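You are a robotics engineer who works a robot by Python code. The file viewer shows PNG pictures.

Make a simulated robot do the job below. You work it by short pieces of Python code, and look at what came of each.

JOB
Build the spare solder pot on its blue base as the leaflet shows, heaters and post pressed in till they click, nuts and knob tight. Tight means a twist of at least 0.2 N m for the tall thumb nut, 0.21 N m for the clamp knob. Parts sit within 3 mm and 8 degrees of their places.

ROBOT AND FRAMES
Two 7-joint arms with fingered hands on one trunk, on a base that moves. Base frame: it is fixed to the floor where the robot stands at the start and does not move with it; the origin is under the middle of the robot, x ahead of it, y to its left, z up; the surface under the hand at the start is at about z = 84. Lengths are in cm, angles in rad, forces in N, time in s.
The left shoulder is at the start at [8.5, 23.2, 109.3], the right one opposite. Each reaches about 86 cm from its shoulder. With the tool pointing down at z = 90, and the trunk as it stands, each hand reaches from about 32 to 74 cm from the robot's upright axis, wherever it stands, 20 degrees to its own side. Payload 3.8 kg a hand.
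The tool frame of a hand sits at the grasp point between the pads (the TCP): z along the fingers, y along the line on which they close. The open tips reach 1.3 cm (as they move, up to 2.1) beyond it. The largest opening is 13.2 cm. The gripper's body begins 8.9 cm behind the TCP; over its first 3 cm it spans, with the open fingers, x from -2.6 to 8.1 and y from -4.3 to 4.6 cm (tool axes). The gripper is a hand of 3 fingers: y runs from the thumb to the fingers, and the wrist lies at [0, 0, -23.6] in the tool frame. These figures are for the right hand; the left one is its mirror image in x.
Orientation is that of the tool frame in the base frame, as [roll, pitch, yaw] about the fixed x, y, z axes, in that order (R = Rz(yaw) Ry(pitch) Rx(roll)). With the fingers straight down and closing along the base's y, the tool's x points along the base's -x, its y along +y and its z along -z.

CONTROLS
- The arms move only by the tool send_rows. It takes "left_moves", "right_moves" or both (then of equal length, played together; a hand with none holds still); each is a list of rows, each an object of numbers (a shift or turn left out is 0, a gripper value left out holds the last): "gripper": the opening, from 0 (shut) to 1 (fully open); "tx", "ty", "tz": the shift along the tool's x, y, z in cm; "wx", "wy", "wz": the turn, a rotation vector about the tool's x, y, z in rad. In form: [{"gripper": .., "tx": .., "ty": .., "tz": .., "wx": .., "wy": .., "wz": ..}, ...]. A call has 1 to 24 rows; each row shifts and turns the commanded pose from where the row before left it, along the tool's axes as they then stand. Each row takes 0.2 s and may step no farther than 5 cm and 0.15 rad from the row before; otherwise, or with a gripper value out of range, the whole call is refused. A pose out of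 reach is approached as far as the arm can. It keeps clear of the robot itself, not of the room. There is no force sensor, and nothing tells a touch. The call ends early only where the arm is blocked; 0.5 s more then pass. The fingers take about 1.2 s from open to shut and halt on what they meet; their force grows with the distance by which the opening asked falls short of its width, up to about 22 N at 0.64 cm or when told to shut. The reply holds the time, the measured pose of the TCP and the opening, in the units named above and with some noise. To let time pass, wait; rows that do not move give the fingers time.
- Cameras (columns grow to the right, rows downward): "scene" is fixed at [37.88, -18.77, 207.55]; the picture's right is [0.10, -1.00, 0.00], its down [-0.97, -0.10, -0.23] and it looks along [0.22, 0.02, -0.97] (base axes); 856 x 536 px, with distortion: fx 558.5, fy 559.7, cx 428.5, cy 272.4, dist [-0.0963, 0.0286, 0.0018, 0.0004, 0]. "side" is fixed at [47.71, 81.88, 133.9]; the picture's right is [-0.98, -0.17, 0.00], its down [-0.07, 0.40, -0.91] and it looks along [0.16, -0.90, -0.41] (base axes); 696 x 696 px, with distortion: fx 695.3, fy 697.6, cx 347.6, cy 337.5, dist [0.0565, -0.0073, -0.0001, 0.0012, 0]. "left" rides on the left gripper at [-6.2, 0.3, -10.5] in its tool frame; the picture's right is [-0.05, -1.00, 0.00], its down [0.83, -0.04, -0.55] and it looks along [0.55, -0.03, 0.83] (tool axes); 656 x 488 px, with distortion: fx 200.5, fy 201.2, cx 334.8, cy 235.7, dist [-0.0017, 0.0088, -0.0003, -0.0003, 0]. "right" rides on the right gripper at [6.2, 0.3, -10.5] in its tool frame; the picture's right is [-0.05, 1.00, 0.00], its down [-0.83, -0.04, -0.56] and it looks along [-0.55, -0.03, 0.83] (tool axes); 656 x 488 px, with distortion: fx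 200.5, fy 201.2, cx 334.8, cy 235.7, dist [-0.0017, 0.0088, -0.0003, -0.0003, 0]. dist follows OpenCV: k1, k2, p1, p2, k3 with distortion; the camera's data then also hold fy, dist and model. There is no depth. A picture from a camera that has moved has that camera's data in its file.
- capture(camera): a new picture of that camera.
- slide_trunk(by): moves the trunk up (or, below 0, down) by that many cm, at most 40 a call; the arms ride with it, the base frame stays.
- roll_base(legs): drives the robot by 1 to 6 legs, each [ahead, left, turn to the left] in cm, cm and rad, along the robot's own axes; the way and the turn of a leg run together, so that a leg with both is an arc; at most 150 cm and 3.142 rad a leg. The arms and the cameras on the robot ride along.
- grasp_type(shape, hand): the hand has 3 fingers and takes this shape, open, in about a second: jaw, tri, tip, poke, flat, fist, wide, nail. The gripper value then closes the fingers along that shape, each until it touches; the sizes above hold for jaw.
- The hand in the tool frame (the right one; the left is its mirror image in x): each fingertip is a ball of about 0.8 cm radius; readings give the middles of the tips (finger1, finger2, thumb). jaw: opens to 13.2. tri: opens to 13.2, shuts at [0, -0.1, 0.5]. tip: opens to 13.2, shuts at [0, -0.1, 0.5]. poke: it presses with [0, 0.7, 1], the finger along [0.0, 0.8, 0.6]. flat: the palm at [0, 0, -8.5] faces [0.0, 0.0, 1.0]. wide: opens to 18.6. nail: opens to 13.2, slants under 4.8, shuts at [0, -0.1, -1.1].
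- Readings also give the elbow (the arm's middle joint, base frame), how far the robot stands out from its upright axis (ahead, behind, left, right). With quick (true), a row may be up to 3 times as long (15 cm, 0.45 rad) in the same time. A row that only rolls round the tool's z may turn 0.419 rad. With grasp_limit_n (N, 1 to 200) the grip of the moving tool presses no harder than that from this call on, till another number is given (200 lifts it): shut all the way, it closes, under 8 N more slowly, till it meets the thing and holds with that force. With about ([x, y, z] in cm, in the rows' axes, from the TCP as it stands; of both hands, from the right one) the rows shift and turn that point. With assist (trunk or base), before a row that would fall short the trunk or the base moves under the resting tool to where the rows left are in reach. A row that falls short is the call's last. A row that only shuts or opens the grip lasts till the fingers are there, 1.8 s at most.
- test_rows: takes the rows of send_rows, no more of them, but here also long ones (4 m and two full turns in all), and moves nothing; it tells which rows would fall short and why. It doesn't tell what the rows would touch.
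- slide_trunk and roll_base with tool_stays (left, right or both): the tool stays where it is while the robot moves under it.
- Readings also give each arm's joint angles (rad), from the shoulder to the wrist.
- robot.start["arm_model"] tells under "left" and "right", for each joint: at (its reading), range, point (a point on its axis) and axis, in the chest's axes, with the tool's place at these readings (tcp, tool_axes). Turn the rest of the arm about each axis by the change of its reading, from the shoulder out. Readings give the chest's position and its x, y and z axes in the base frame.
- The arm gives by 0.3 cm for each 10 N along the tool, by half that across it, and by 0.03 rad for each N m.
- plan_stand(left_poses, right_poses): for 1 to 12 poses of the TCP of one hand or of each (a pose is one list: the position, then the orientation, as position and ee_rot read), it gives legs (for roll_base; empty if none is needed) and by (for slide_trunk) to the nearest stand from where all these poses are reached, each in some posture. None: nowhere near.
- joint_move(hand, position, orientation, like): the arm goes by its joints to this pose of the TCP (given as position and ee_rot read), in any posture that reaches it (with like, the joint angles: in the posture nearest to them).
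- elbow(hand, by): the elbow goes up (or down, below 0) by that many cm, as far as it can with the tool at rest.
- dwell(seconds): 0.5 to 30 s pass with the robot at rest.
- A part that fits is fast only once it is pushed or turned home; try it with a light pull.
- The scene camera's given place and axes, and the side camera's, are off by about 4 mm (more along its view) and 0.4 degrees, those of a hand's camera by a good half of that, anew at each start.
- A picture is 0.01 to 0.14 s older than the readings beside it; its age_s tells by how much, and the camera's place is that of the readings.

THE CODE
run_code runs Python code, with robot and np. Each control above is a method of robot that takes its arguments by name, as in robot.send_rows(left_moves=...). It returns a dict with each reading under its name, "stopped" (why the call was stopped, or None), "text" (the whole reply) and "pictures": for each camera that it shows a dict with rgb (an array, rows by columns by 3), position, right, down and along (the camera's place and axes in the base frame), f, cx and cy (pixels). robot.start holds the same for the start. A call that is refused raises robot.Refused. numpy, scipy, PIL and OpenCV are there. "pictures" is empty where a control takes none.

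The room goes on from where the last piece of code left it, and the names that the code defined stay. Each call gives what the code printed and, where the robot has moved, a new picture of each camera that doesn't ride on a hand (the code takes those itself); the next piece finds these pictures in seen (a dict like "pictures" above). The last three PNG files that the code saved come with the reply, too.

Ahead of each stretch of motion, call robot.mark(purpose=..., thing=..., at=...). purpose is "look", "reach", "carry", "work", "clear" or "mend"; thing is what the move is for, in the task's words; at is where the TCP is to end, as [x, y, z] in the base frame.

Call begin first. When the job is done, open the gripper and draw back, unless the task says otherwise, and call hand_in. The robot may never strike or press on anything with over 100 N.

Request:
begin()

```text
The code runs in /workdir/runs/start0.
time: 0.0
left_position: [44.01, 1.32, 114.59]
left_ee_rot: [-3.14, 0.002, 3.141]
left_finger_gap: 13.2
left_shape: jaw
left_fingertips: [[-1.18, 7.39, 0.51], [1.11, 7.36, 0.45], [0.01, -7.51, 0.47]]
left_joint angles: [2.602, 0.805, -1.328, 1.44, -0.983, 1.855, -0.26]
left_elbow: [34.18, 27.93, 128.23]
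right_position: [39.69, -31.45, 113.3]
right_ee_rot: [-3.141, 0.003, -3.14]
right_finger_gap: 13.18
right_shape: jaw
right_fingertips: [[1.23, 7.4, 0.58], [-1.21, 7.38, 0.5], [0.04, -7.46, 0.44]]
right_joint angles: [0.407, 2.428, 0.452, 1.686, -0.707, 1.712, 2.101]
right_elbow: [13.81, -44.78, 130.79]
trunk travel left (down, up): [-37.5, 10.7]
robot x, y, heading: [0.23, 0.11, 0.002]
stands out: [52.6, 28.0, 34.5, 52.5]
chest position: [4.11, -0.01, 107.45]
chest axes: [[0.8929, 0.0, -0.4503], [0.0, 1.0, 0.0], [0.4503, 0.0, 0.8929]]
at 0 s; pictures: scene, side
```

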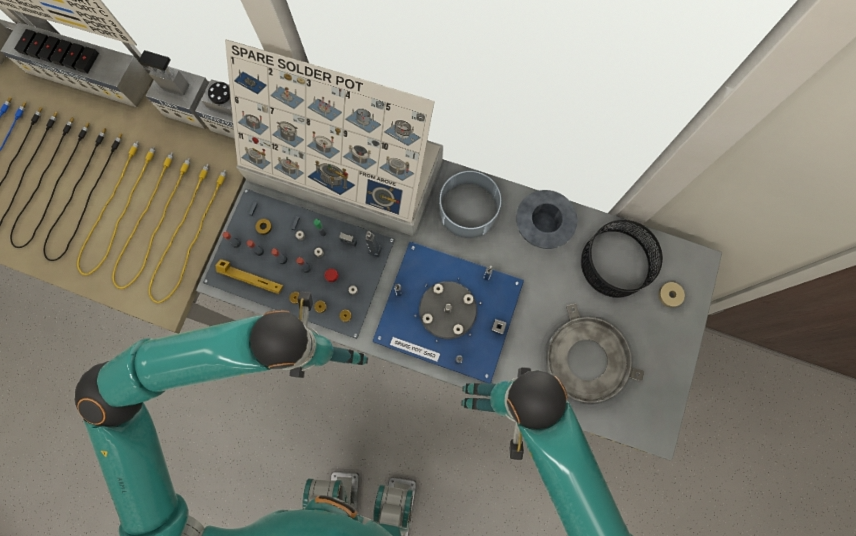

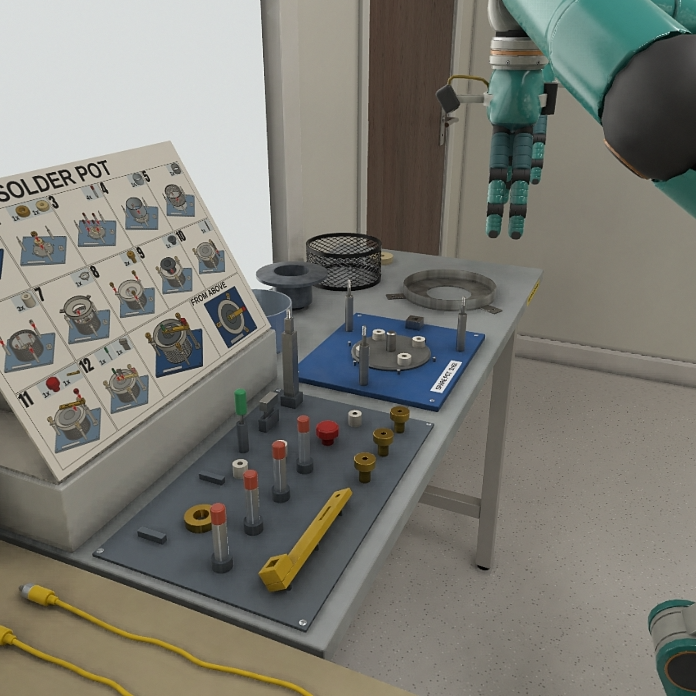

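```python
from PIL import Image
import cv2, os
print(robot.start.keys())
print(robot.start['arm_model'])
P={}
for c in ['scene','side','left','right']:
    r=robot.capture(camera=c)
    P[c]=r['pictures'][c]
    print(c,{k:v for k,v in P[c].items() if k!='rgb'})
def crop(rgb,x0,y0,x1,y1,s,name):
    im=Image.fromarray(np.asarray(rgb).astype(np.uint8)).crop((x0,y0,x1,y1)).resize((int((x1-x0)*s),int((y1-y0)*s)),Image.LANCZOS)
    im.save(name)
crop(P['scene']['rgb'],215,30,455,240,5,'a.png')
crop(P['left']['rgb'],0,0,656,488,2,'b.png')
crop(P['right']['rgb'],0,0,656,488,2,'c.png')
```

```text
dict_keys(['stopped', 'text', 'time', 'left_position', 'left_ee_rot', 'left_finger_gap', 'left_shape', 'left_fingertips', 'left_joint angles', 'left_elbow', 'right_position', 'right_ee_rot', 'right_finger_gap', 'right_shape', 'right_fingertips', 'right_joint angles', 'right_elbow', 'trunk travel left (down, up)', 'robot x, y, heading', 'stands out', 'chest position', 'chest axes', 'pictures', 'arm_model'])
{'left': {'at': [2.60298, 0.80407, -1.32837, 1.43937, -0.98245, 1.85476, -0.25953], 'range': [[-1.15192, 2.96706], [-0.40143, 2.56563], [-2.56563, 2.56563], [0.03491, 2.51327], [-2.86234, 2.86234], [-2.00713, 2.00713], [-3.00197, 3.00197]], 'point': [[2.0, 17.39, 0.0], [3.05, 23.17, 3.62], [7.39, 25.48, 11.95], [17.63, 28.02, 32.12], [19.82, 20.26, 37.99], [21.7, 1.49, 45.3], [24.19, 1.49, 40.4]], 'axis': [[0.0, -0.9553, -0.2955], [-0.8584, -0.1516, 0.49], [-0.4492, -0.2393, -0.8608], [0.8928, -0.0831, -0.4428], [-0.093, 0.9277, -0.3616], [0.8621, 0.2567, 0.4369], [-0.4521, 0.0003, 0.892]], 'slides': [False, False, False, False, False, False, False], 'tcp': [32.39, 1.48, 24.22], 'tool_axes': [[-0.892, -0.0001, -0.4521], [0.0001, 1.0, -0.0003], [0.4521, -0.0003, -0.892]]}, 'right':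 {'at': [0.40719, 2.42758, 0.45256, 1.68546, -0.70703, 1.71217, 2.1012], 'range': [[-1.15192, 2.96706], [-0.40143, 2.56563], [-2.56563, 2.56563], [0.03491, 2.51327], [-2.86234, 2.86234], [-2.00713, 2.00713], [-3.00197, 3.00197]], 'point': [[2.0, -17.39, 0.0], [2.81, -24.24, 0.16], [0.78, -30.7, 7.07], [-1.93, -44.51, 24.96], [4.33, -41.56, 32.14], [18.46, -31.43, 42.5], [20.95, -31.44, 37.59]], 'axis': [[0.0, -0.9553, 0.2955], [-0.9182, -0.117, -0.3784], [-0.2093, -0.6677, 0.7144], [-0.7039, 0.61, 0.3639], [0.6983, 0.5003, 0.5119], [-0.4506, 0.8629, -0.2288], [0.4523, -0.0002, -0.8919]], 'slides': [False, False, False, False, False, False, False], 'tcp': [29.16, -31.44, 21.42], 'tool_axes': [[-0.8919, 0.0006, -0.4523], [0.0007, 1.0, 0.0001], [0.4523, -0.0002, -0.8919]]}}
scene {'position': array([ 37.88, -18.77, 207.55]), 'right': array([ 0.0985, -0.9951,  0.    ]), 'down': array([-0.9695, -0.096 , -0.2253]), 'along': array([ 0.2242,  0.0222, -0.9743]), 'f': 558.5, 'cx': 428.5, 'cy': 272.4, 'fy': 559.7, 'dist': array([-0.0963,  0.0286,  0.0018,  0.0004,  0.    ]), 'model': 'radial', 'age_s': 0.066}
side {'position': array([ 47.71,  81.88, 133.9 ]), 'right': array([-0.9849, -0.1729,  0.    ]), 'down': array([-0.0709,  0.4039, -0.9121]), 'along': array([ 0.1577, -0.8983, -0.4101]), 'f': 695.3, 'cx': 347.6, 'cy': 337.5, 'fy': 697.6, 'dist': array([ 0.0565, -0.0073, -0.0001,  0.0012,  0.    ]), 'model': 'radial', 'age_s': 0.118}
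left {'position': array([ 50.16,   1.85, 124.86]), 'right': array([ 0.0523, -0.9986, -0.0011]), 'down': array([-0.8318, -0.0442,  0.5533]), 'along': array([-0.5527, -0.0281, -0.8329]), 'f': 200.5, 'cx': 334.8, 'cy': 235.7, 'fy': 201.2, 'dist': array([-0.0017,  0.0088, -0.0003, -0.0003,  0.    ]), 'model': 'radial', 'age_s': 0.041}
right {'position': array([ 33.51, -31.09, 123.97]), 'right': array([ 5.160e-02,  9.987e-01, -8.000e-04]), 'down': array([ 0.8298, -0.0424,  0.5565]), 'along': array([ 0.5557, -0.0294, -0.8309]), 'f': 200.5, 'cx': 334.8, 'cy': 235.7, 'fy': 201.2, 'dist': array([-0.0017,  0.0088, -0.0003, -0.0003,  0.    ]), 'model': 'radial', 'age_s': 0.041}
at 0 s; pictures: a.png, b.png, c.png
```

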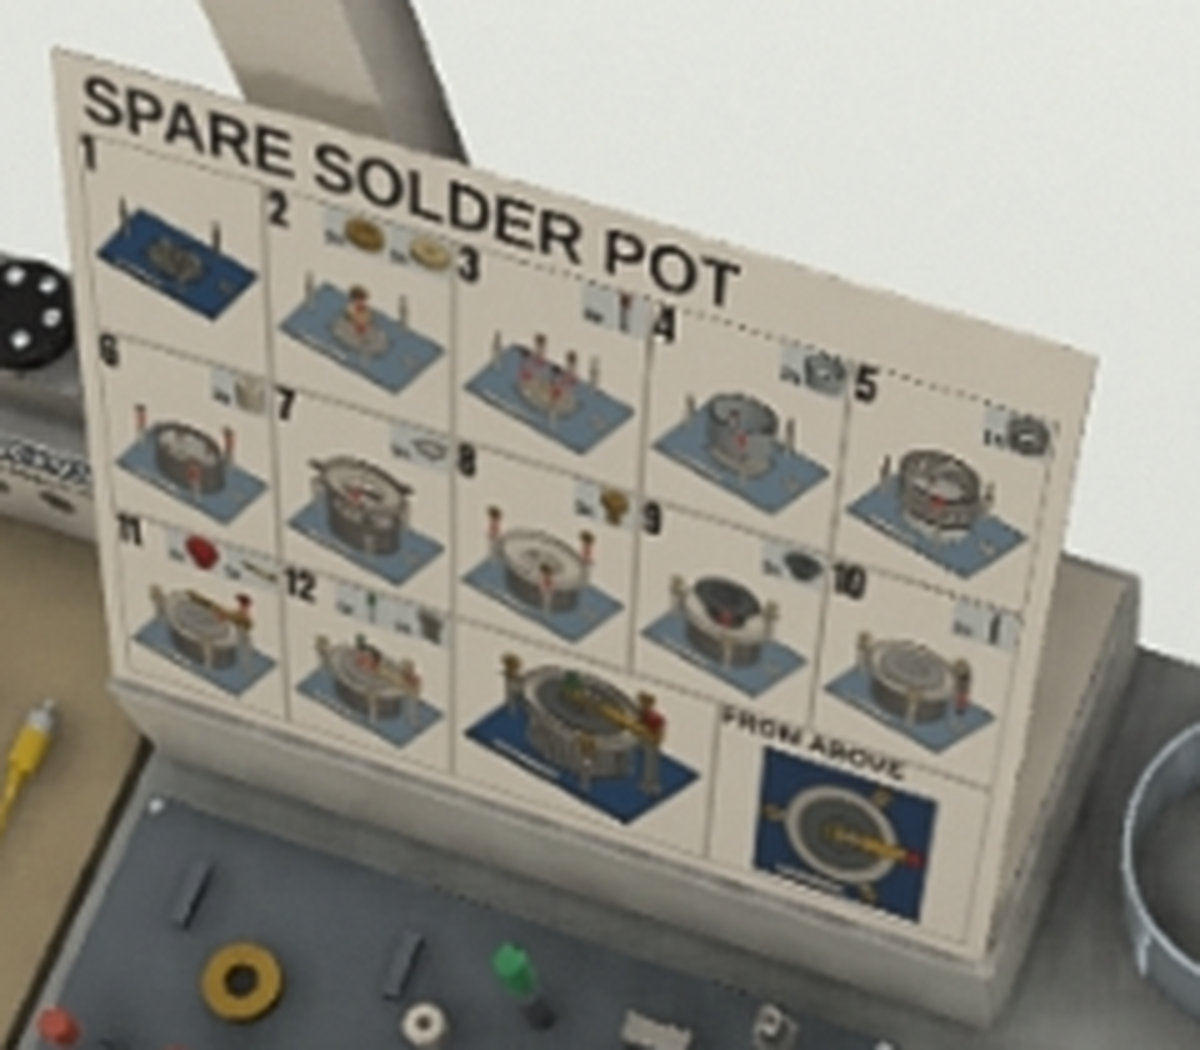

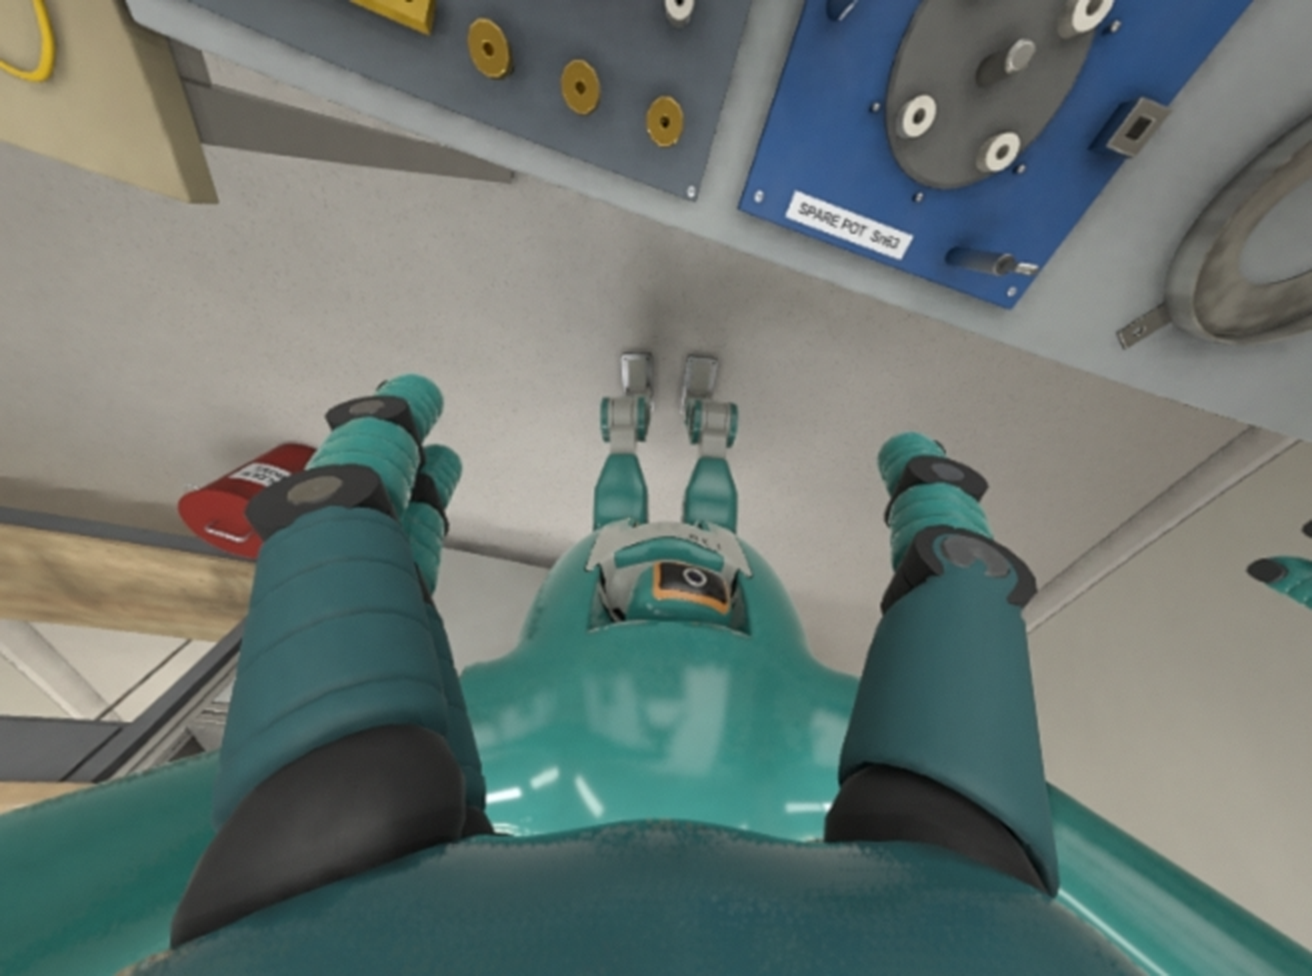

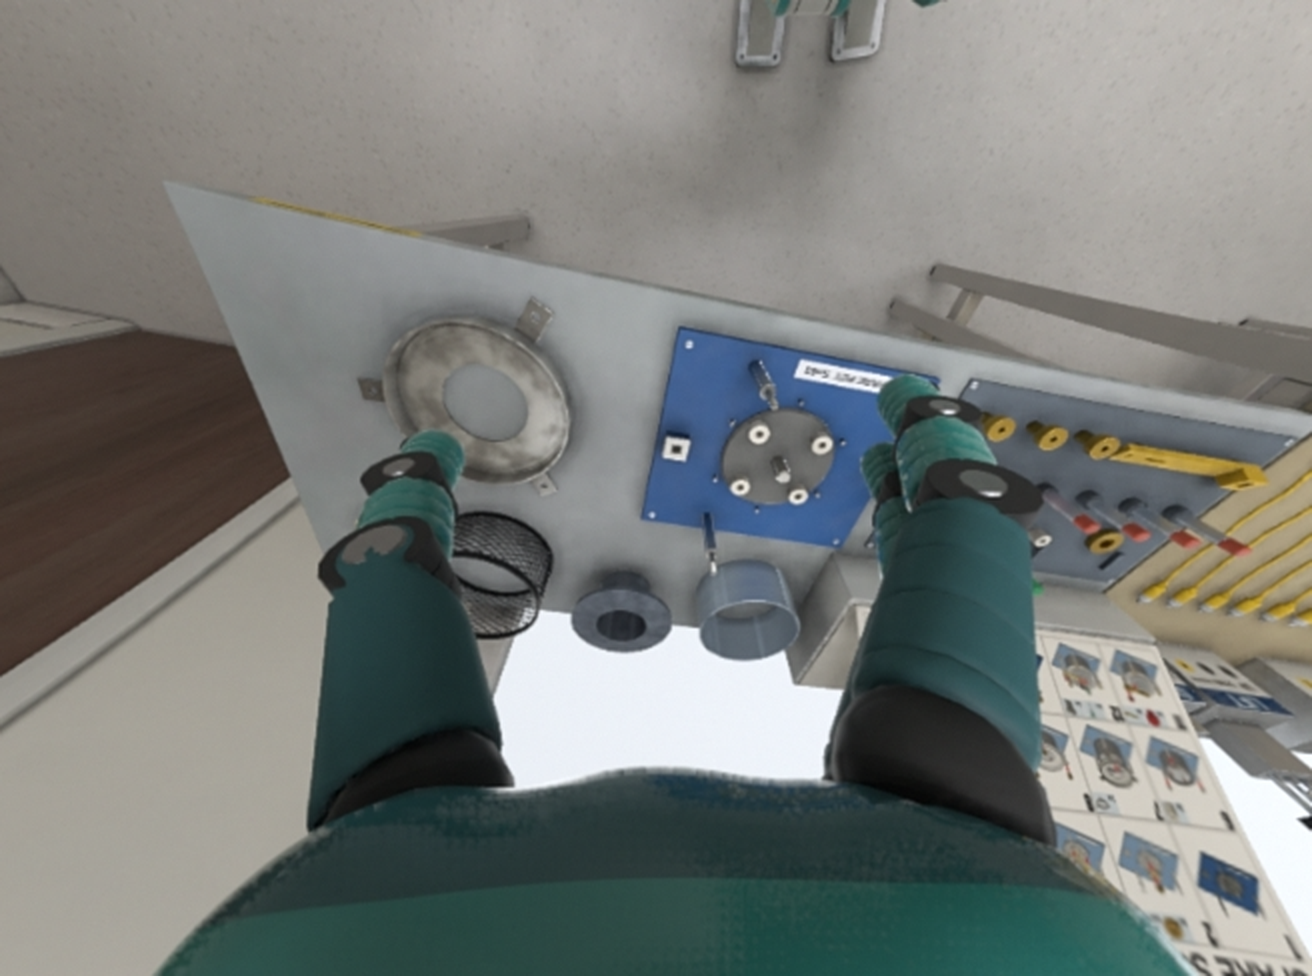

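```python
def avg(c,n=8):
    acc=None
    for i in range(n):
        p=robot.capture(camera=c)['pictures'][c]
        a=np.asarray(p['rgb']).astype(np.float32)
        acc=a if acc is None else acc+a
    q=dict(p); q['rgb']=(acc/n)
    return q
S0=avg('scene',10); D0=avg('side',10)
crop(D0['rgb'],0,130,290,490,4,'a.png')
crop(D0['rgb'],80,340,460,640,3.5,'b.png')
crop(D0['rgb'],230,220,550,430,4,'c.png')
```

```text
at 0 s; pictures: a.png, b.png, c.png
```

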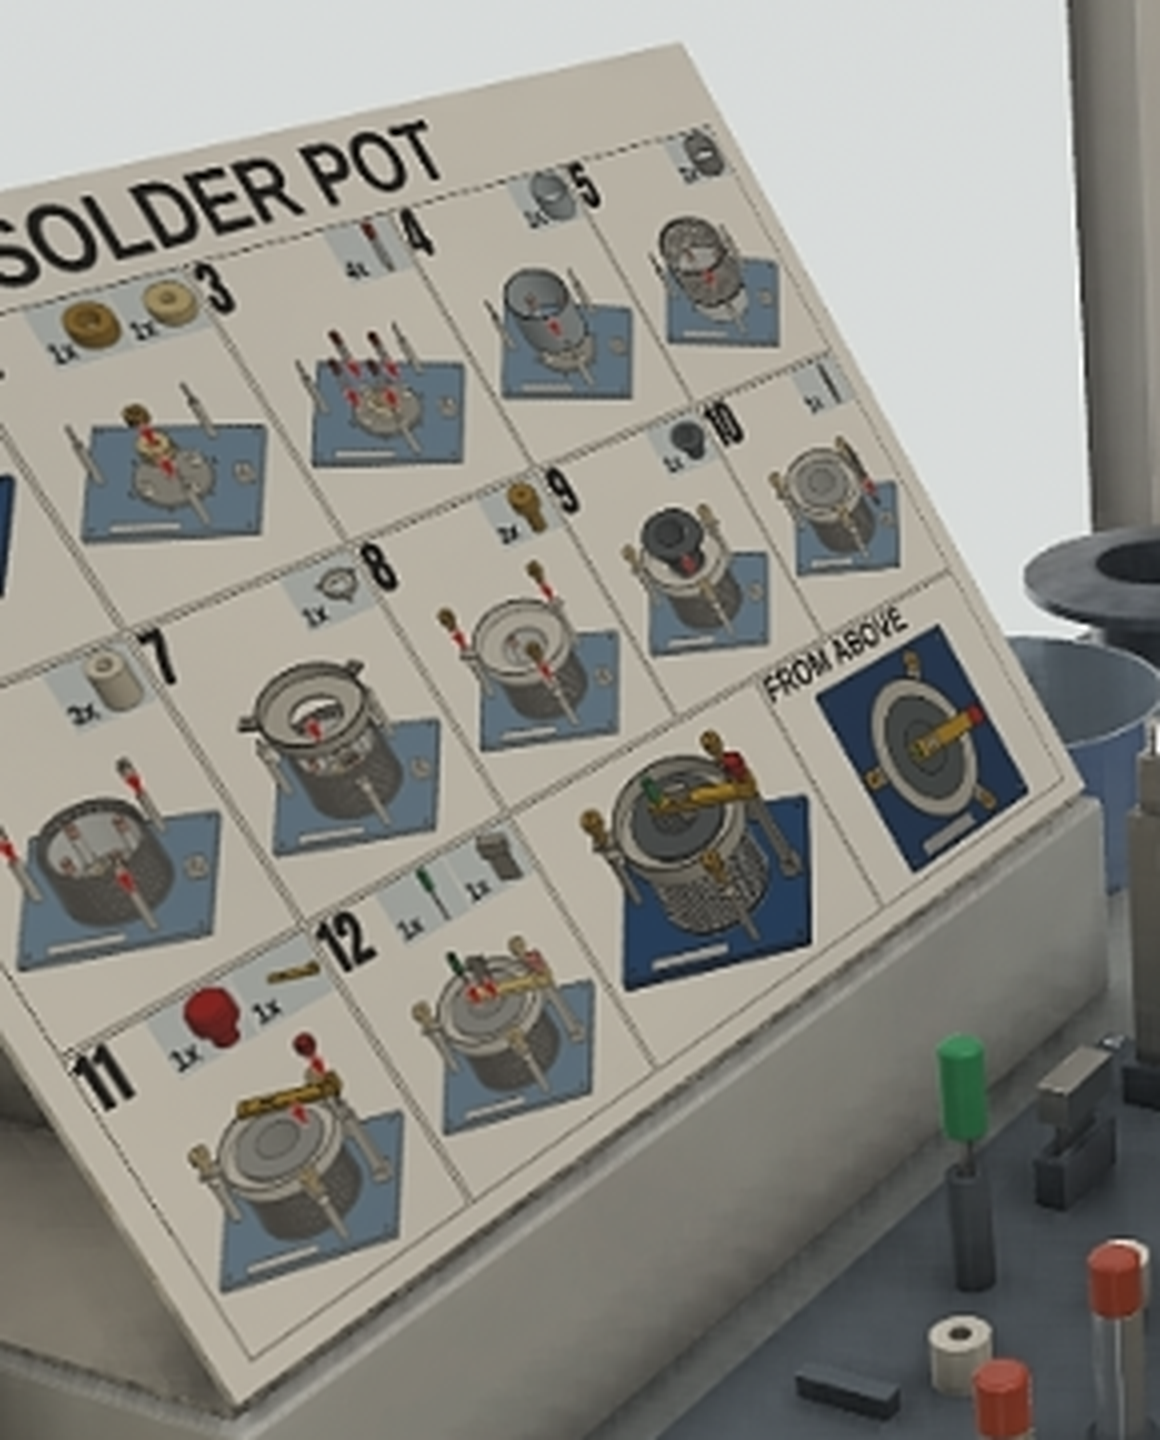

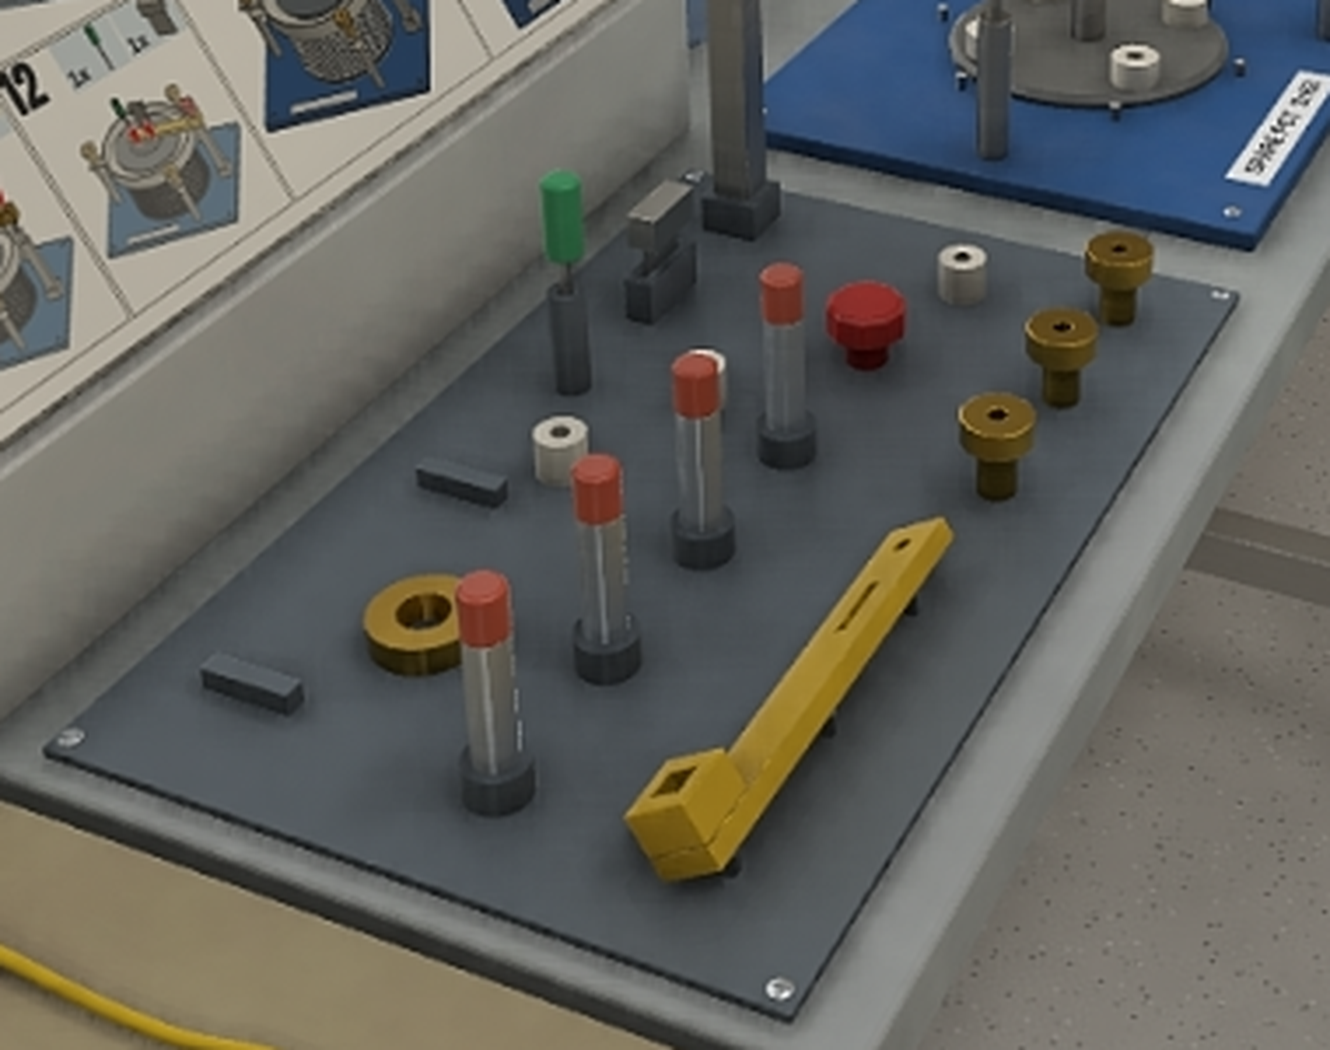

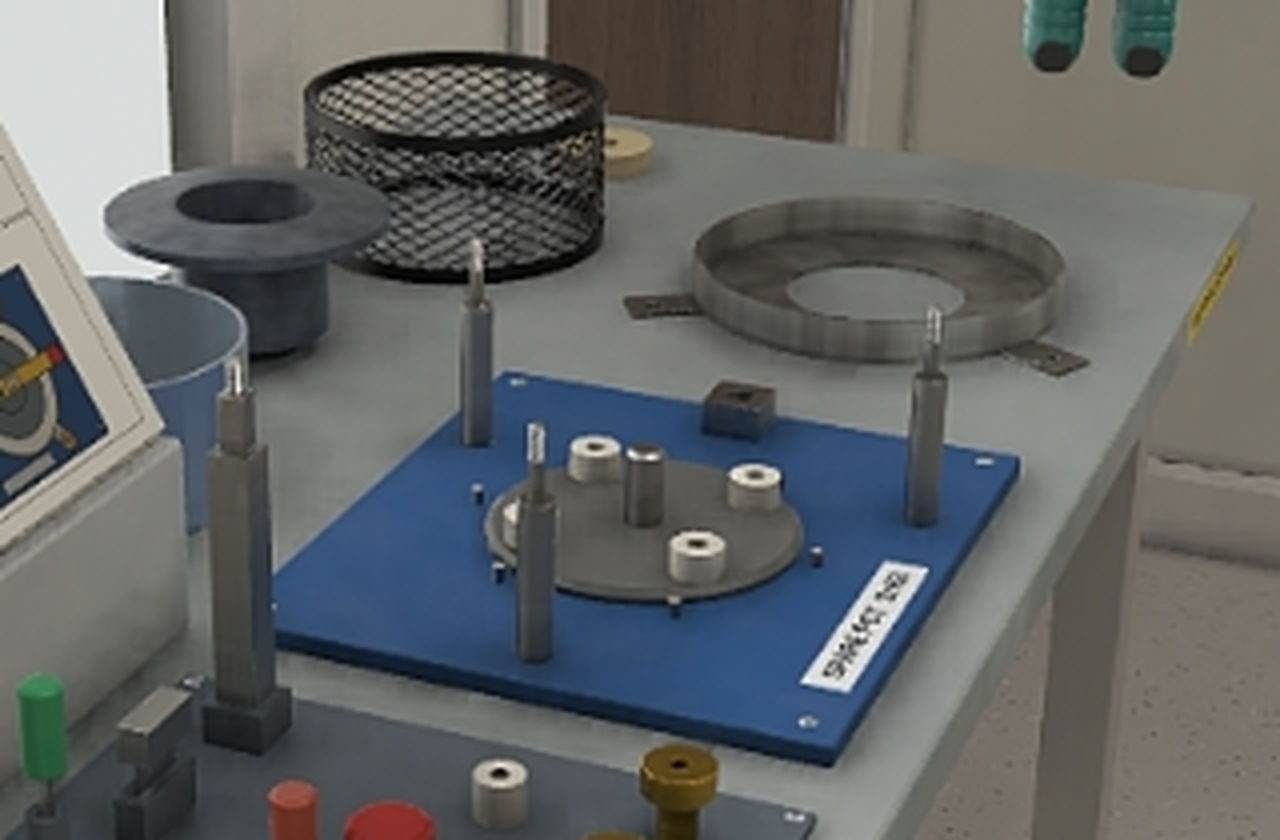

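```python
def K(p): return np.array([[p['f'],0,p['cx']],[0,p.get('fy',p['f']),p['cy']],[0,0,1.]])
def Rc(p): return np.array([p['right'],p['down'],p['along']],float)
def ray(p,u,v):
    x=cv2.undistortPointsIter(np.array([[[u,v]]],float),K(p),np.array(p['dist'],float),None,None,(3,50,1e-9))[0,0]
    d=Rc(p).T@np.array([x[0],x[1],1.]); return d/np.linalg.norm(d)
def onz(p,u,v,z):
    d=ray(p,u,v); o=np.array(p['position'],float); return o+d*(z-o[2])/d[2]
def proj(p,X):
    X=np.atleast_2d(np.array(X,float)); Y=(X-np.array(p['position']))@Rc(p).T
    uv,_=cv2.projectPoints(Y,np.zeros(3),np.zeros(3),K(p),np.array(p['dist'],float)); return uv[:,0,:].squeeze()
def tri(obs):
    A=np.zeros((3,3));b=np.zeros(3)
    for p,u,v in obs:
        d=ray(p,u,v);M=np.eye(3)-np.outer(d,d);A+=M;b+=M@np.array(p['position'])
    X=np.linalg.solve(A,b)
    return X,[np.round(proj(p,X)-np.array([u,v]),1).tolist() for p,u,v in obs]
# leaflet corners
TR,e=tri([(S0,215+1097/5,30+358/5),(D0,682/4,130+42/4)]);print(TR,e)
BR,e=tri([(S0,215+992/5,30+962/5),(D0,1085/4,130+792/4)]);print(BR,e)
BL,e=tri([(S0,215+110/5,30+682/5),(D0,237/4,130+1408/4)]);print(BL,e)
TL=BL+TR-BR
def rect(p,O,ex,ey,W,H):
    u,v=np.meshgrid(np.arange(W)/W,np.arange(H)/H)
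    X=O[None]+u.reshape(-1,1)*ex[None]+v.reshape(-1,1)*ey[None]
    uv=proj(p,X).reshape(H,W,2).astype(np.float32)
    return cv2.remap(np.asarray(p['rgb']).astype(np.float32),uv[...,0],uv[...,1],cv2.INTER_LANCZOS4).clip(0,255).astype(np.uint8)
print(np.linalg.norm(BR-BL),np.linalg.norm(TR-BR))
Image.fromarray(rect(D0,TL,BR-BL,BR-TR,1700,1200)).save('a.png')
crop(S0['rgb'],190,170,410,350,6,'b.png')
crop(S0['rgb'],360,150,730,430,4,'c.png')
```

```text
[ 89.93593284 -14.60180832 118.35474012] [[-0.4, -1.9], [2.3, 1.2]]
[ 75.61896411 -11.713122    91.75576244] [[-0.1, -1.4], [2.0, 0.6]]
[85.39635758 29.67352125 91.86538968] [[-0.7, -3.0], [7.0, 2.1]]
42.526035325159626 30.345110247429833
at 0 s; pictures: a.png, b.png, c.png
```

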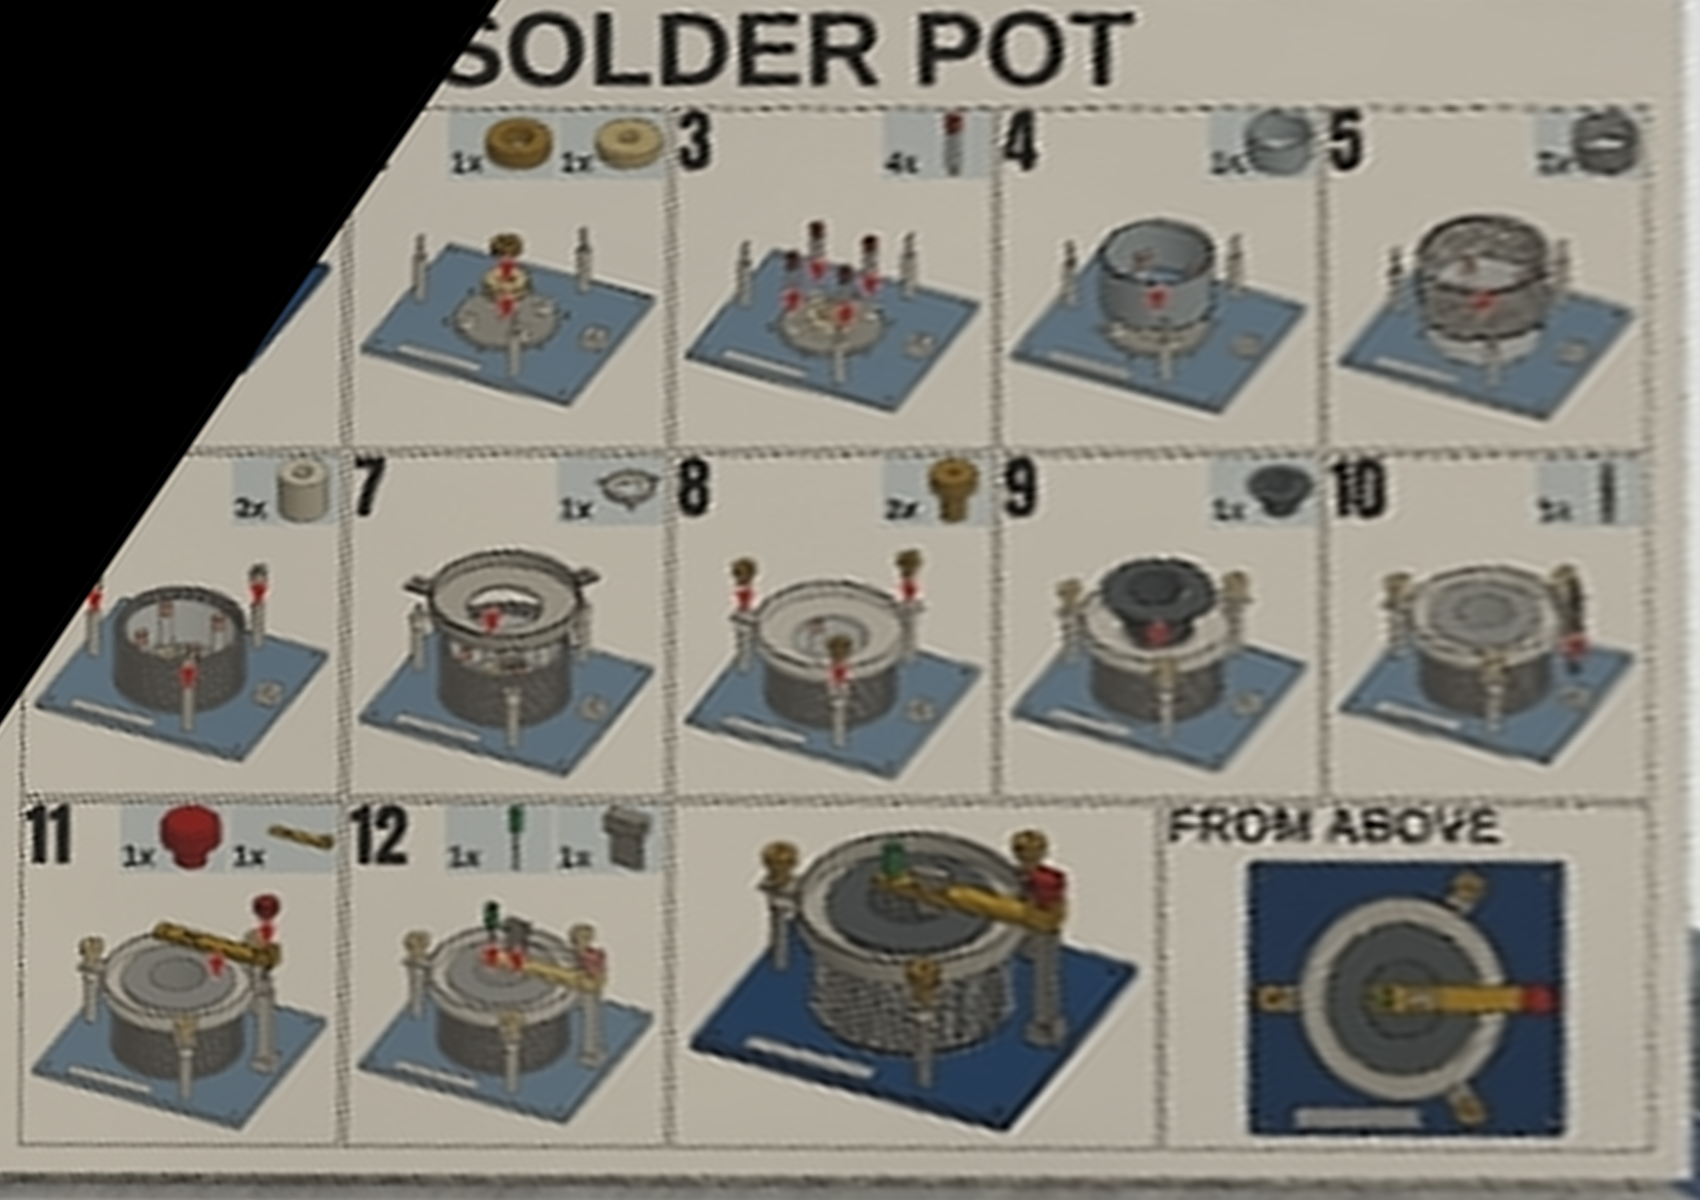

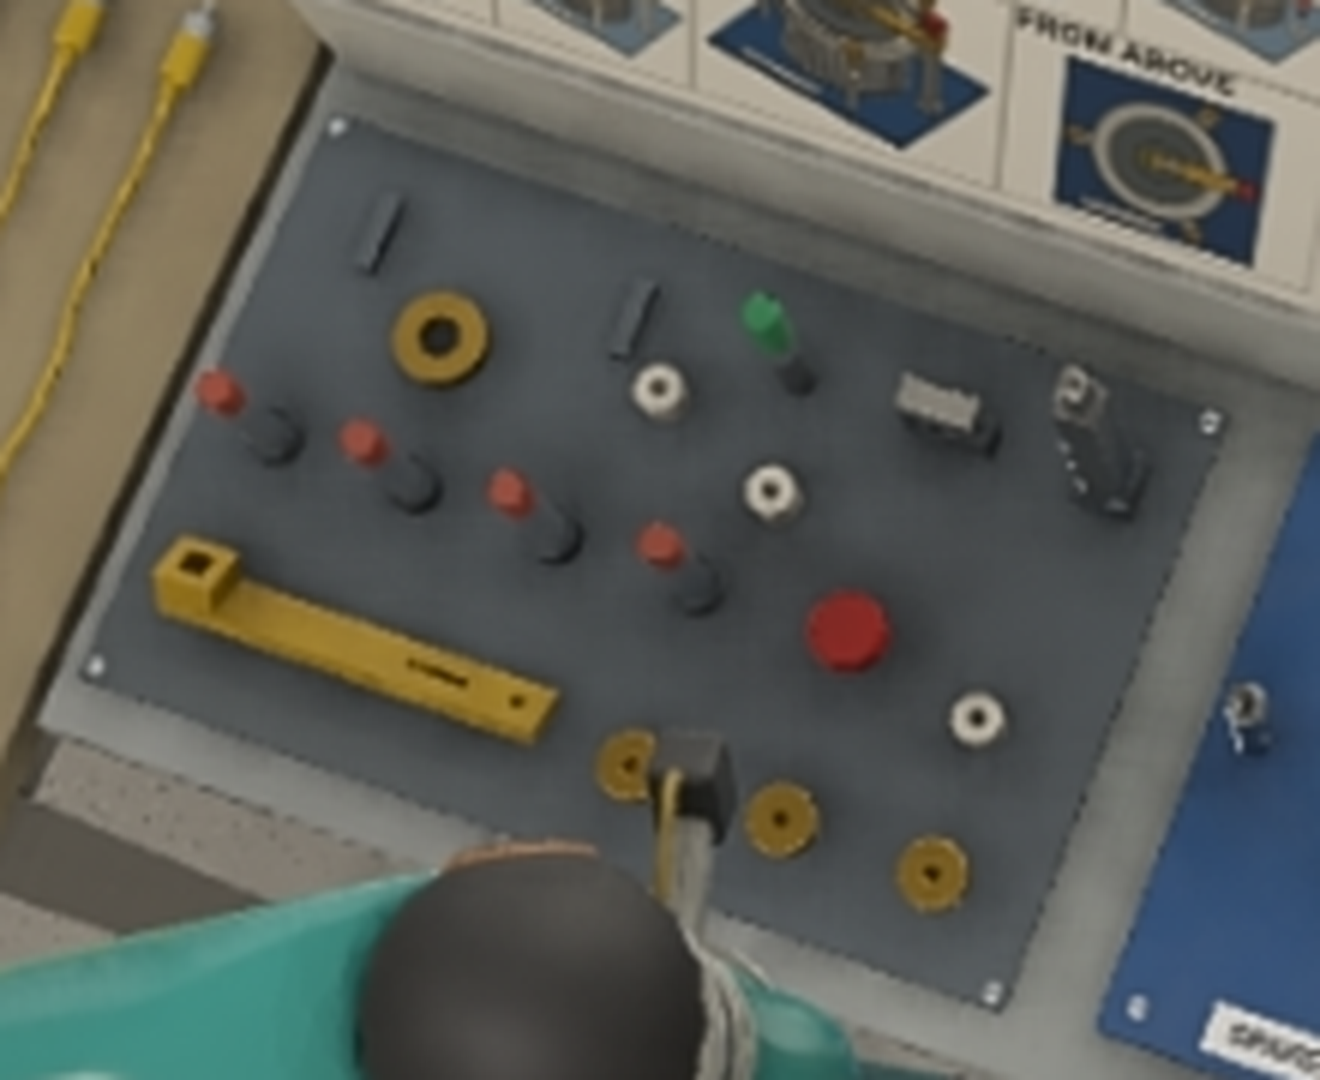

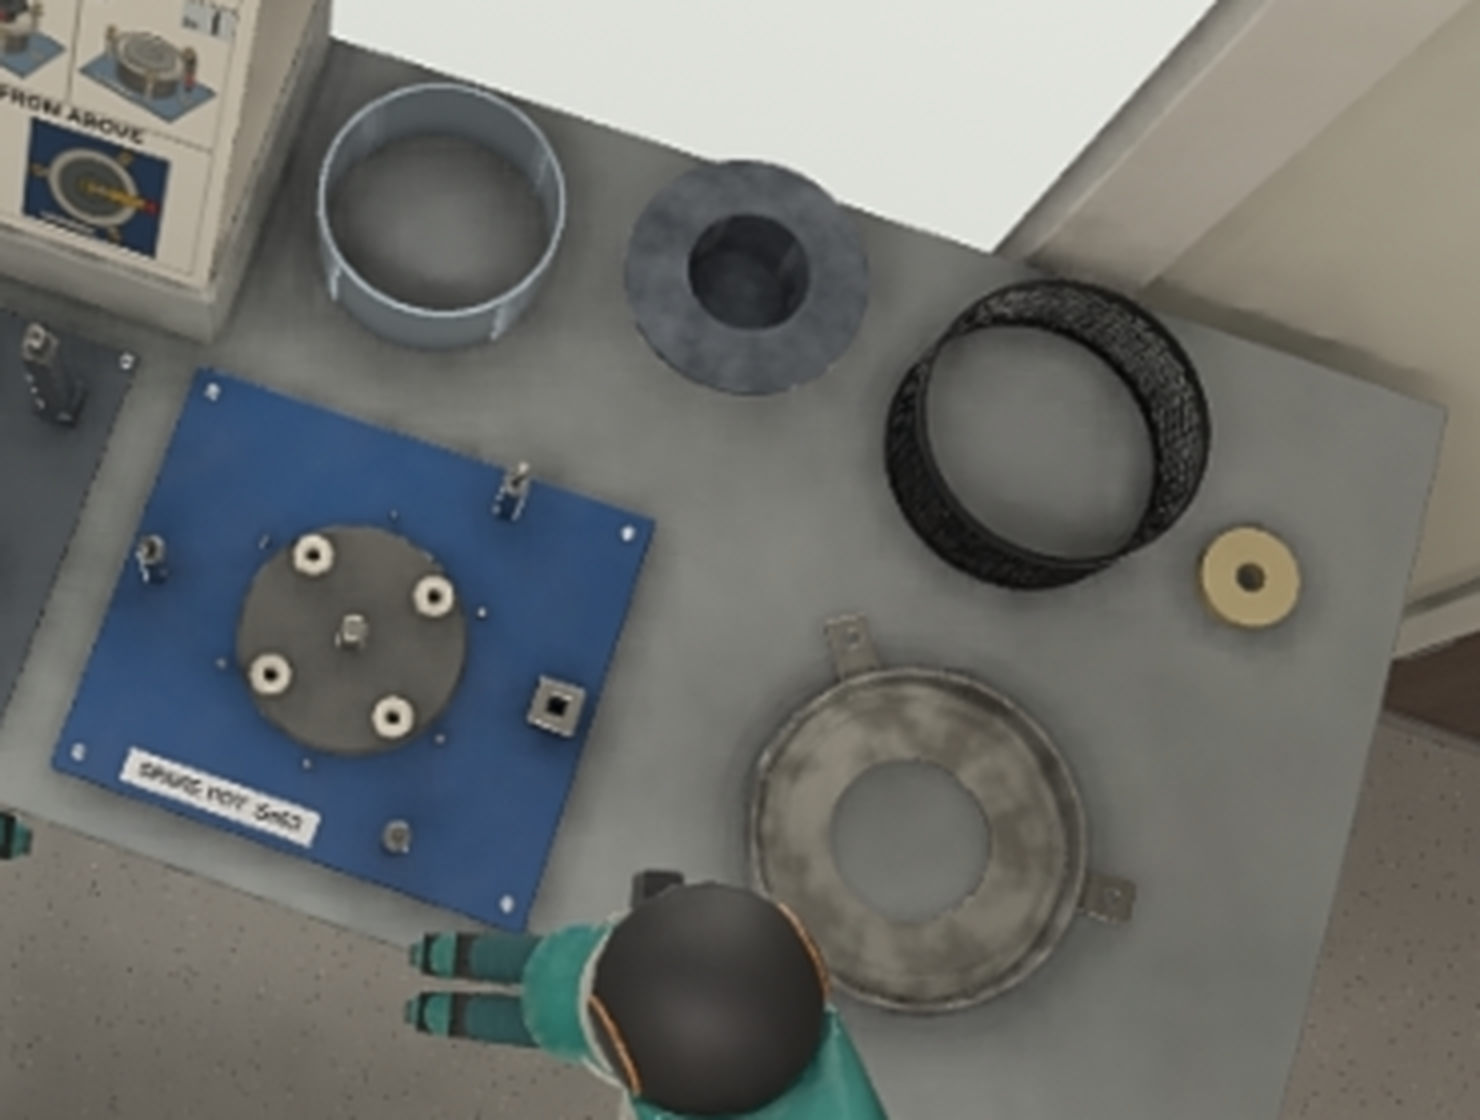

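```python
L0=avg('left',8); R0=avg('right',8)
def c2(x0,y0,s): return lambda X,Y:(x0+(X+.5)/s-.5,y0+(Y+.5)/s-.5)
sb=c2(190,170,6); sc=c2(360,150,4); db=c2(80,340,3.5); dc=c2(230,220,4); h2=c2(0,0,2)
obs={
'b_fl':[(S0,*sc(78,751)),(D0,*dc(808,722)),(L0,*h2(758,197))],
'b_fr':[(S0,*sc(507,904)),(D0,*dc(985,461)),(L0,*h2(1012,292)),(R0,*h2(689,344))],
'b_br':[(S0,*sc(628,533)),(D0,*dc(517,381)),(R0,*h2(651,515))],
'b_bl':[(S0,*sc(212,391)),(R0,*h2(836,542))],
't_fl':[(S0,*sb(96,665)),(D0,*db(780,989)),(R0,*h2(1288,443))],
't_fr':[(S0,*sb(992,993)),(D0,*db(1220,294)),(L0,*h2(691,192)),(R0,*h2(974,385))],
't_br':[(S0,*sb(1210,421)),(D0,*db(694,177))],
't_bl':[(S0,*sb(337,126)),(D0,*db(69,737))],
's_fl':[(S0,*sc(270,675)),(D0,*dc(697,543)),(L0,*h2(918,116)),(R0,*h2(823,445))],
's_fr':[(S0,*sc(393,718)),(D0,*dc(755,474)),(L0,*h2(1002,152)),(R0,*h2(759,434))],
's_br':[(S0,*sc(434,596)),(D0,*dc(595,446)),(L0,*h2(1093,12)),(R0,*h2(740,487))],
's_bl':[(S0,*sc(313,554)),(R0,*h2(798,496))],
'pin':[(S0,*sc(353,626)),(D0,*dc(645,450)),(L0,*h2(1021,54)),(R0,*h2(783,476))],
'psock':[(S0,*sc(558,706)),(D0,*dc(740,393)),(L0,*h2(1139,127)),(R0,*h2(676,449))],
'n1':[(S0,*sb(630,765)),(D0,*db(997,414)),(L0,*h2(488,48)),(R0,*h2(1104,447))],
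'n2':[(S0,*sb(781,819)),(D0,*db(1062,327)),(L0,*h2(580,87)),(R0,*h2(1053,438))],
'n3':[(S0,*sb(932,873)),(D0,*db(1120,249)),(L0,*h2(665,121)),(R0,*h2(1001,428))],
'sp1':[(S0,*sb(658,388)),(D0,*db(560,432))],
'sp2':[(S0,*sb(770,490)),(D0,*db(703,361))],
'sp3':[(S0,*sb(977,718)),(D0,*db(962,257)),(L0,*h2(679,3))],
'knob':[(S0,*sb(848,630)),(D0,*db(866,300))],
'ring':[(S0,*sb(439,337)),(D0,*db(424,610))],
'h1':[(S0,*sb(215,388)),(D0,*db(483,586))],
'h2':[(S0,*sb(360,439)),(D0,*db(597,467))],
'h3':[(S0,*sb(507,490)),(D0,*db(694,365))],
'h4':[(S0,*sb(657,542)),(D0,*db(781,274))],
'probe':[(S0,*sb(762,312)),(D0,*db(560,180))],
'wiper':[(S0,*sb(940,402)),(D0,*db(660,203))],
'posttop':[(S0,*sb(1073,378)),(D0,*dc(234,361))],
'armsq':[(S0,*sb(196,563)),(D0,*db(679,780))],
'armhole':[(S0,*sb(517,701)),(D0,*db(902,545))],
'armslot':[(S0,*sb(437,672)),(D0,*db(856,607))],
'stL':[(S0,*sc(148,542)),(D0,*dc(536,426))],
'stB':[(S0,*sc(523,469)),(D0,*dc(476,243))],
'stF':[(S0,*sc(398,834)),(D0,*dc(934,309)),(L0,*h2(1034,270))],
'disc':[(S0,*sc(1250,577)),(D0,*dc(610,143))],
'cruc':[(S0,*sc(748,272)),(D0,*dc(246,202)),(R0,*h2(622,624))],
'cage':[(S0,*sc(1066,420)),(D0,*dc(456,98))],
'sleeve':[(S0,*sc(442,199)),(R0,*h2(749,630))],
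'trayB':[(S0,*sc(850,637)),(D0,*dc(648,306)),(R0,*h2(546,486))],
'trayR':[(S0,*sc(1114,899)),(R0,*h2(371,388))],
'trayF':[(D0,*dc(1057,361)),(R0,*h2(537,314)),(L0,*h2(1133,334))],
}
for k,o in obs.items():
    X,e=tri(o); print(k,np.round(X,2),e)
```

```text
b_fl [50.83 -6.03 84.67] [[-2.4, -1.7], [0.7, 1.7], [3.9, 1.7]]
b_fr [ 44.84 -30.23  84.83] [[-2.2, -1.7], [0.3, 0.8], [1.4, 1.1], [-1.8, -0.5]]
b_br [ 65.94 -35.55  85.  ] [[-1.6, -1.4], [1.5, 0.2], [-1.4, 0.0]]
b_bl [ 71.2  -11.67  85.77] [[-0.9, 0.5], [-0.8, 0.4]]
t_fl [59.77 35.26 83.97] [[-1.3, -1.6], [3.5, -1.5], [-2.4, -0.6]]
t_fr [50.88 -0.46 84.22] [[-2.8, -2.0], [1.1, 1.0], [3.8, 1.8], [-0.4, -0.1]]
t_br [73.49 -6.6  83.99] [[-0.0, -1.5], [2.2, 0.7]]
t_bl [82.55 29.63 83.75] [[-0.4, -2.2], [5.1, 1.4]]
s_fl [ 55.88 -16.11  86.62] [[-2.6, -2.2], [0.7, 1.2], [2.7, 3.1], [-1.2, 0.1]]
s_fr [ 54.19 -23.07  86.59] [[-2.3, -2.1], [0.6, 1.2], [2.1, 2.7], [-1.3, 0.0]]
s_br [ 60.99 -24.78  86.65] [[-2.1, -1.6], [1.0, 0.9], [1.8, 1.7], [-1.3, 0.2]]
s_bl [ 62.04 -18.21  87.56] [[-1.0, 0.5], [-1.0, 0.6]]
pin [ 58.57 -20.46  88.44] [[-2.1, -1.5], [0.1, 1.4], [2.0, 4.1], [-1.0, 0.6]]
psock [ 55.69 -31.98  86.43] [[-2.4, -1.9], [-0.1, 1.1], [1.1, 3.4], [-1.6, 0.1]]
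n1 [57.52 13.47 87.22] [[-2.9, -2.0], [1.5, 0.8], [6.9, 4.5], [0.6, 0.9]]
n2 [56.09  7.66 87.18] [[-3.0, -2.0], [1.1, 0.9], [5.7, 3.7], [0.0, 0.6]]
n3 [54.66  1.84 87.13] [[-2.8, -1.8], [0.8, 1.3], [4.5, 3.6], [-0.4, 0.7]]
sp1 [72.41 14.5  85.42] [[-0.1, -1.7], [3.2, 0.9]]
sp2 [68.71  9.54 85.58] [[-0.0, -1.4], [2.5, 0.7]]
sp3 [60.76  1.16 85.79] [[-2.8, -1.8], [1.2, 1.1], [5.2, 2.2]]
knob [63.47  5.66 86.35] [[0.0, -1.5], [2.5, 0.7]]
ring [73.86 23.57 84.77] [[-0.2, -1.9], [3.9, 1.1]]
h1 [69.36 29.52 90.84] [[-0.1, -1.9], [4.1, 1.2]]
h2 [67.91 23.69 90.92] [[-0.1, -1.8], [3.6, 1.0]]
h3 [66.5  17.91 90.97] [[-0.0, -1.7], [3.3, 0.9]]
h4 [65.05 12.08 91.06] [[0.0, -1.6], [2.8, 0.8]]
probe [73.67  9.28 92.34] [[-0.1, -1.8], [3.1, 1.0]]
wiper [72.03  3.09 88.2 ] [[-0.1, -1.5], [2.4, 0.7]]
posttop [70.47 -3.18 98.44] [[-0.1, -1.9], [2.7, 0.9]]
armsq [63.65 30.87 86.1 ] [[0.0, -1.4], [3.2, 0.9]]
armhole [59.8  18.03 84.98] [[0.1, -1.4], [2.7, 0.7]]
armslot [60.63 21.29 84.92] [[0.1, -1.5], [2.9, 0.8]]
stL [61.07 -9.83 93.95] [[0.1, -1.9], [2.6, 0.6]]
stB [ 66.74 -28.95  93.94] [[0.0, -1.2], [1.4, 0.4]]
stF [ 47.37 -23.92  93.86] [[-0.7, -2.0], [1.0, 1.8], [2.4, 2.0]]
disc [ 66.54 -71.42  85.25] [[-0.0, 0.0], [-0.0, 0.0]]
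cruc [ 79.78 -40.36  91.02] [[-1.9, -1.1], [1.6, 1.3], [-1.7, 1.0]]
cage [ 73.04 -58.55  91.32] [[-0.0, -0.9], [0.9, 0.3]]
sleeve [ 82.06 -23.29  90.77] [[-1.7, 0.4], [-1.4, 0.4]]
trayB [ 61.42 -48.37  84.14] [[-2.3, -1.5], [0.9, 0.4], [-2.4, 0.0]]
trayR [ 48.32 -64.65  82.64] [[-0.8, -1.3], [-1.6, -1.1]]
trayF [ 41.63 -44.09  84.23] [[-0.1, 0.5], [0.2, 0.2], [0.6, 0.4]]
at 0 s; pictures: none, as the robot has not moved
```

```python
from scipy.spatial.transform import Rotation as Rot
import time
rs=[robot.capture(camera='left') for i in range(12)]
for k in ['left_position','left_ee_rot','right_position','left_joint angles','robot x, y, heading','chest position','left_finger_gap','left_fingertips']:
    a=np.array([r[k] for r in rs]); print(k,np.round(a.mean(0),3).tolist(),np.round(a.std(0),4).tolist())
a=np.array([r['pictures']['left']['position'] for r in rs]);print(a.mean(0),a.std(0))
a=np.array([r['pictures']['left']['along'] for r in rs]);print(a.mean(0),a.std(0))
print([r['time'] for r in rs]); print(rs[0]['text'])
print([m for m in dir(robot) if not m.startswith('_')])
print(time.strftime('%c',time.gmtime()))
```

```text
Traceback (most recent call last):
  File "code5", line 6, in <module>
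    a=np.array([r[k] for r in rs]); print(k,np.round(a.mean(0),3).tolist(),np.round(a.std(0),4).tolist())
                ~^^^
KeyError: 'left_position'
at 0 s; pictures: none, as the robot has not moved
```

```python
print(rs[0].keys()); print(rs[0]['text'])
a=np.array([r['pictures']['left']['position'] for r in rs]);print(a.mean(0),a.std(0))
a=np.array([r['pictures']['left']['along'] for r in rs]);print(a.mean(0),a.std(0))
print([m for m in dir(robot) if not m.startswith('_')])
print(robot.start['pictures'].keys())
r=robot.test_rows(left_moves=[{'tz':1}]); print(r)
```

```text
dict_keys(['stopped', 'text', 'taken', 'pictures'])
taken
[ 50.16   1.85 124.86] [7.10542736e-15 2.22044605e-16 2.84217094e-14]
[-0.5527 -0.0281 -0.8329] [1.11022302e-16 1.04083409e-17 3.33066907e-16]
['Refused', 'start']
dict_keys(['scene', 'right', 'left', 'side'])
{'stopped': None, 'text': 'every row is in reach\nleft fingertips at the last pose, as now bent (base frame): [[45.1, 8.9, 113.0], [42.7, 8.9, 113.0], [43.9, -6.0, 113.1]]', 'every row is in reach': '', 'left fingertips at the last pose, as now bent (base frame)': [[45.1, 8.9, 113.0], [42.7, 8.9, 113.0], [43.9, -6.0, 113.1]], 'pictures': {}}
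at 0 s; pictures: scene, side
```

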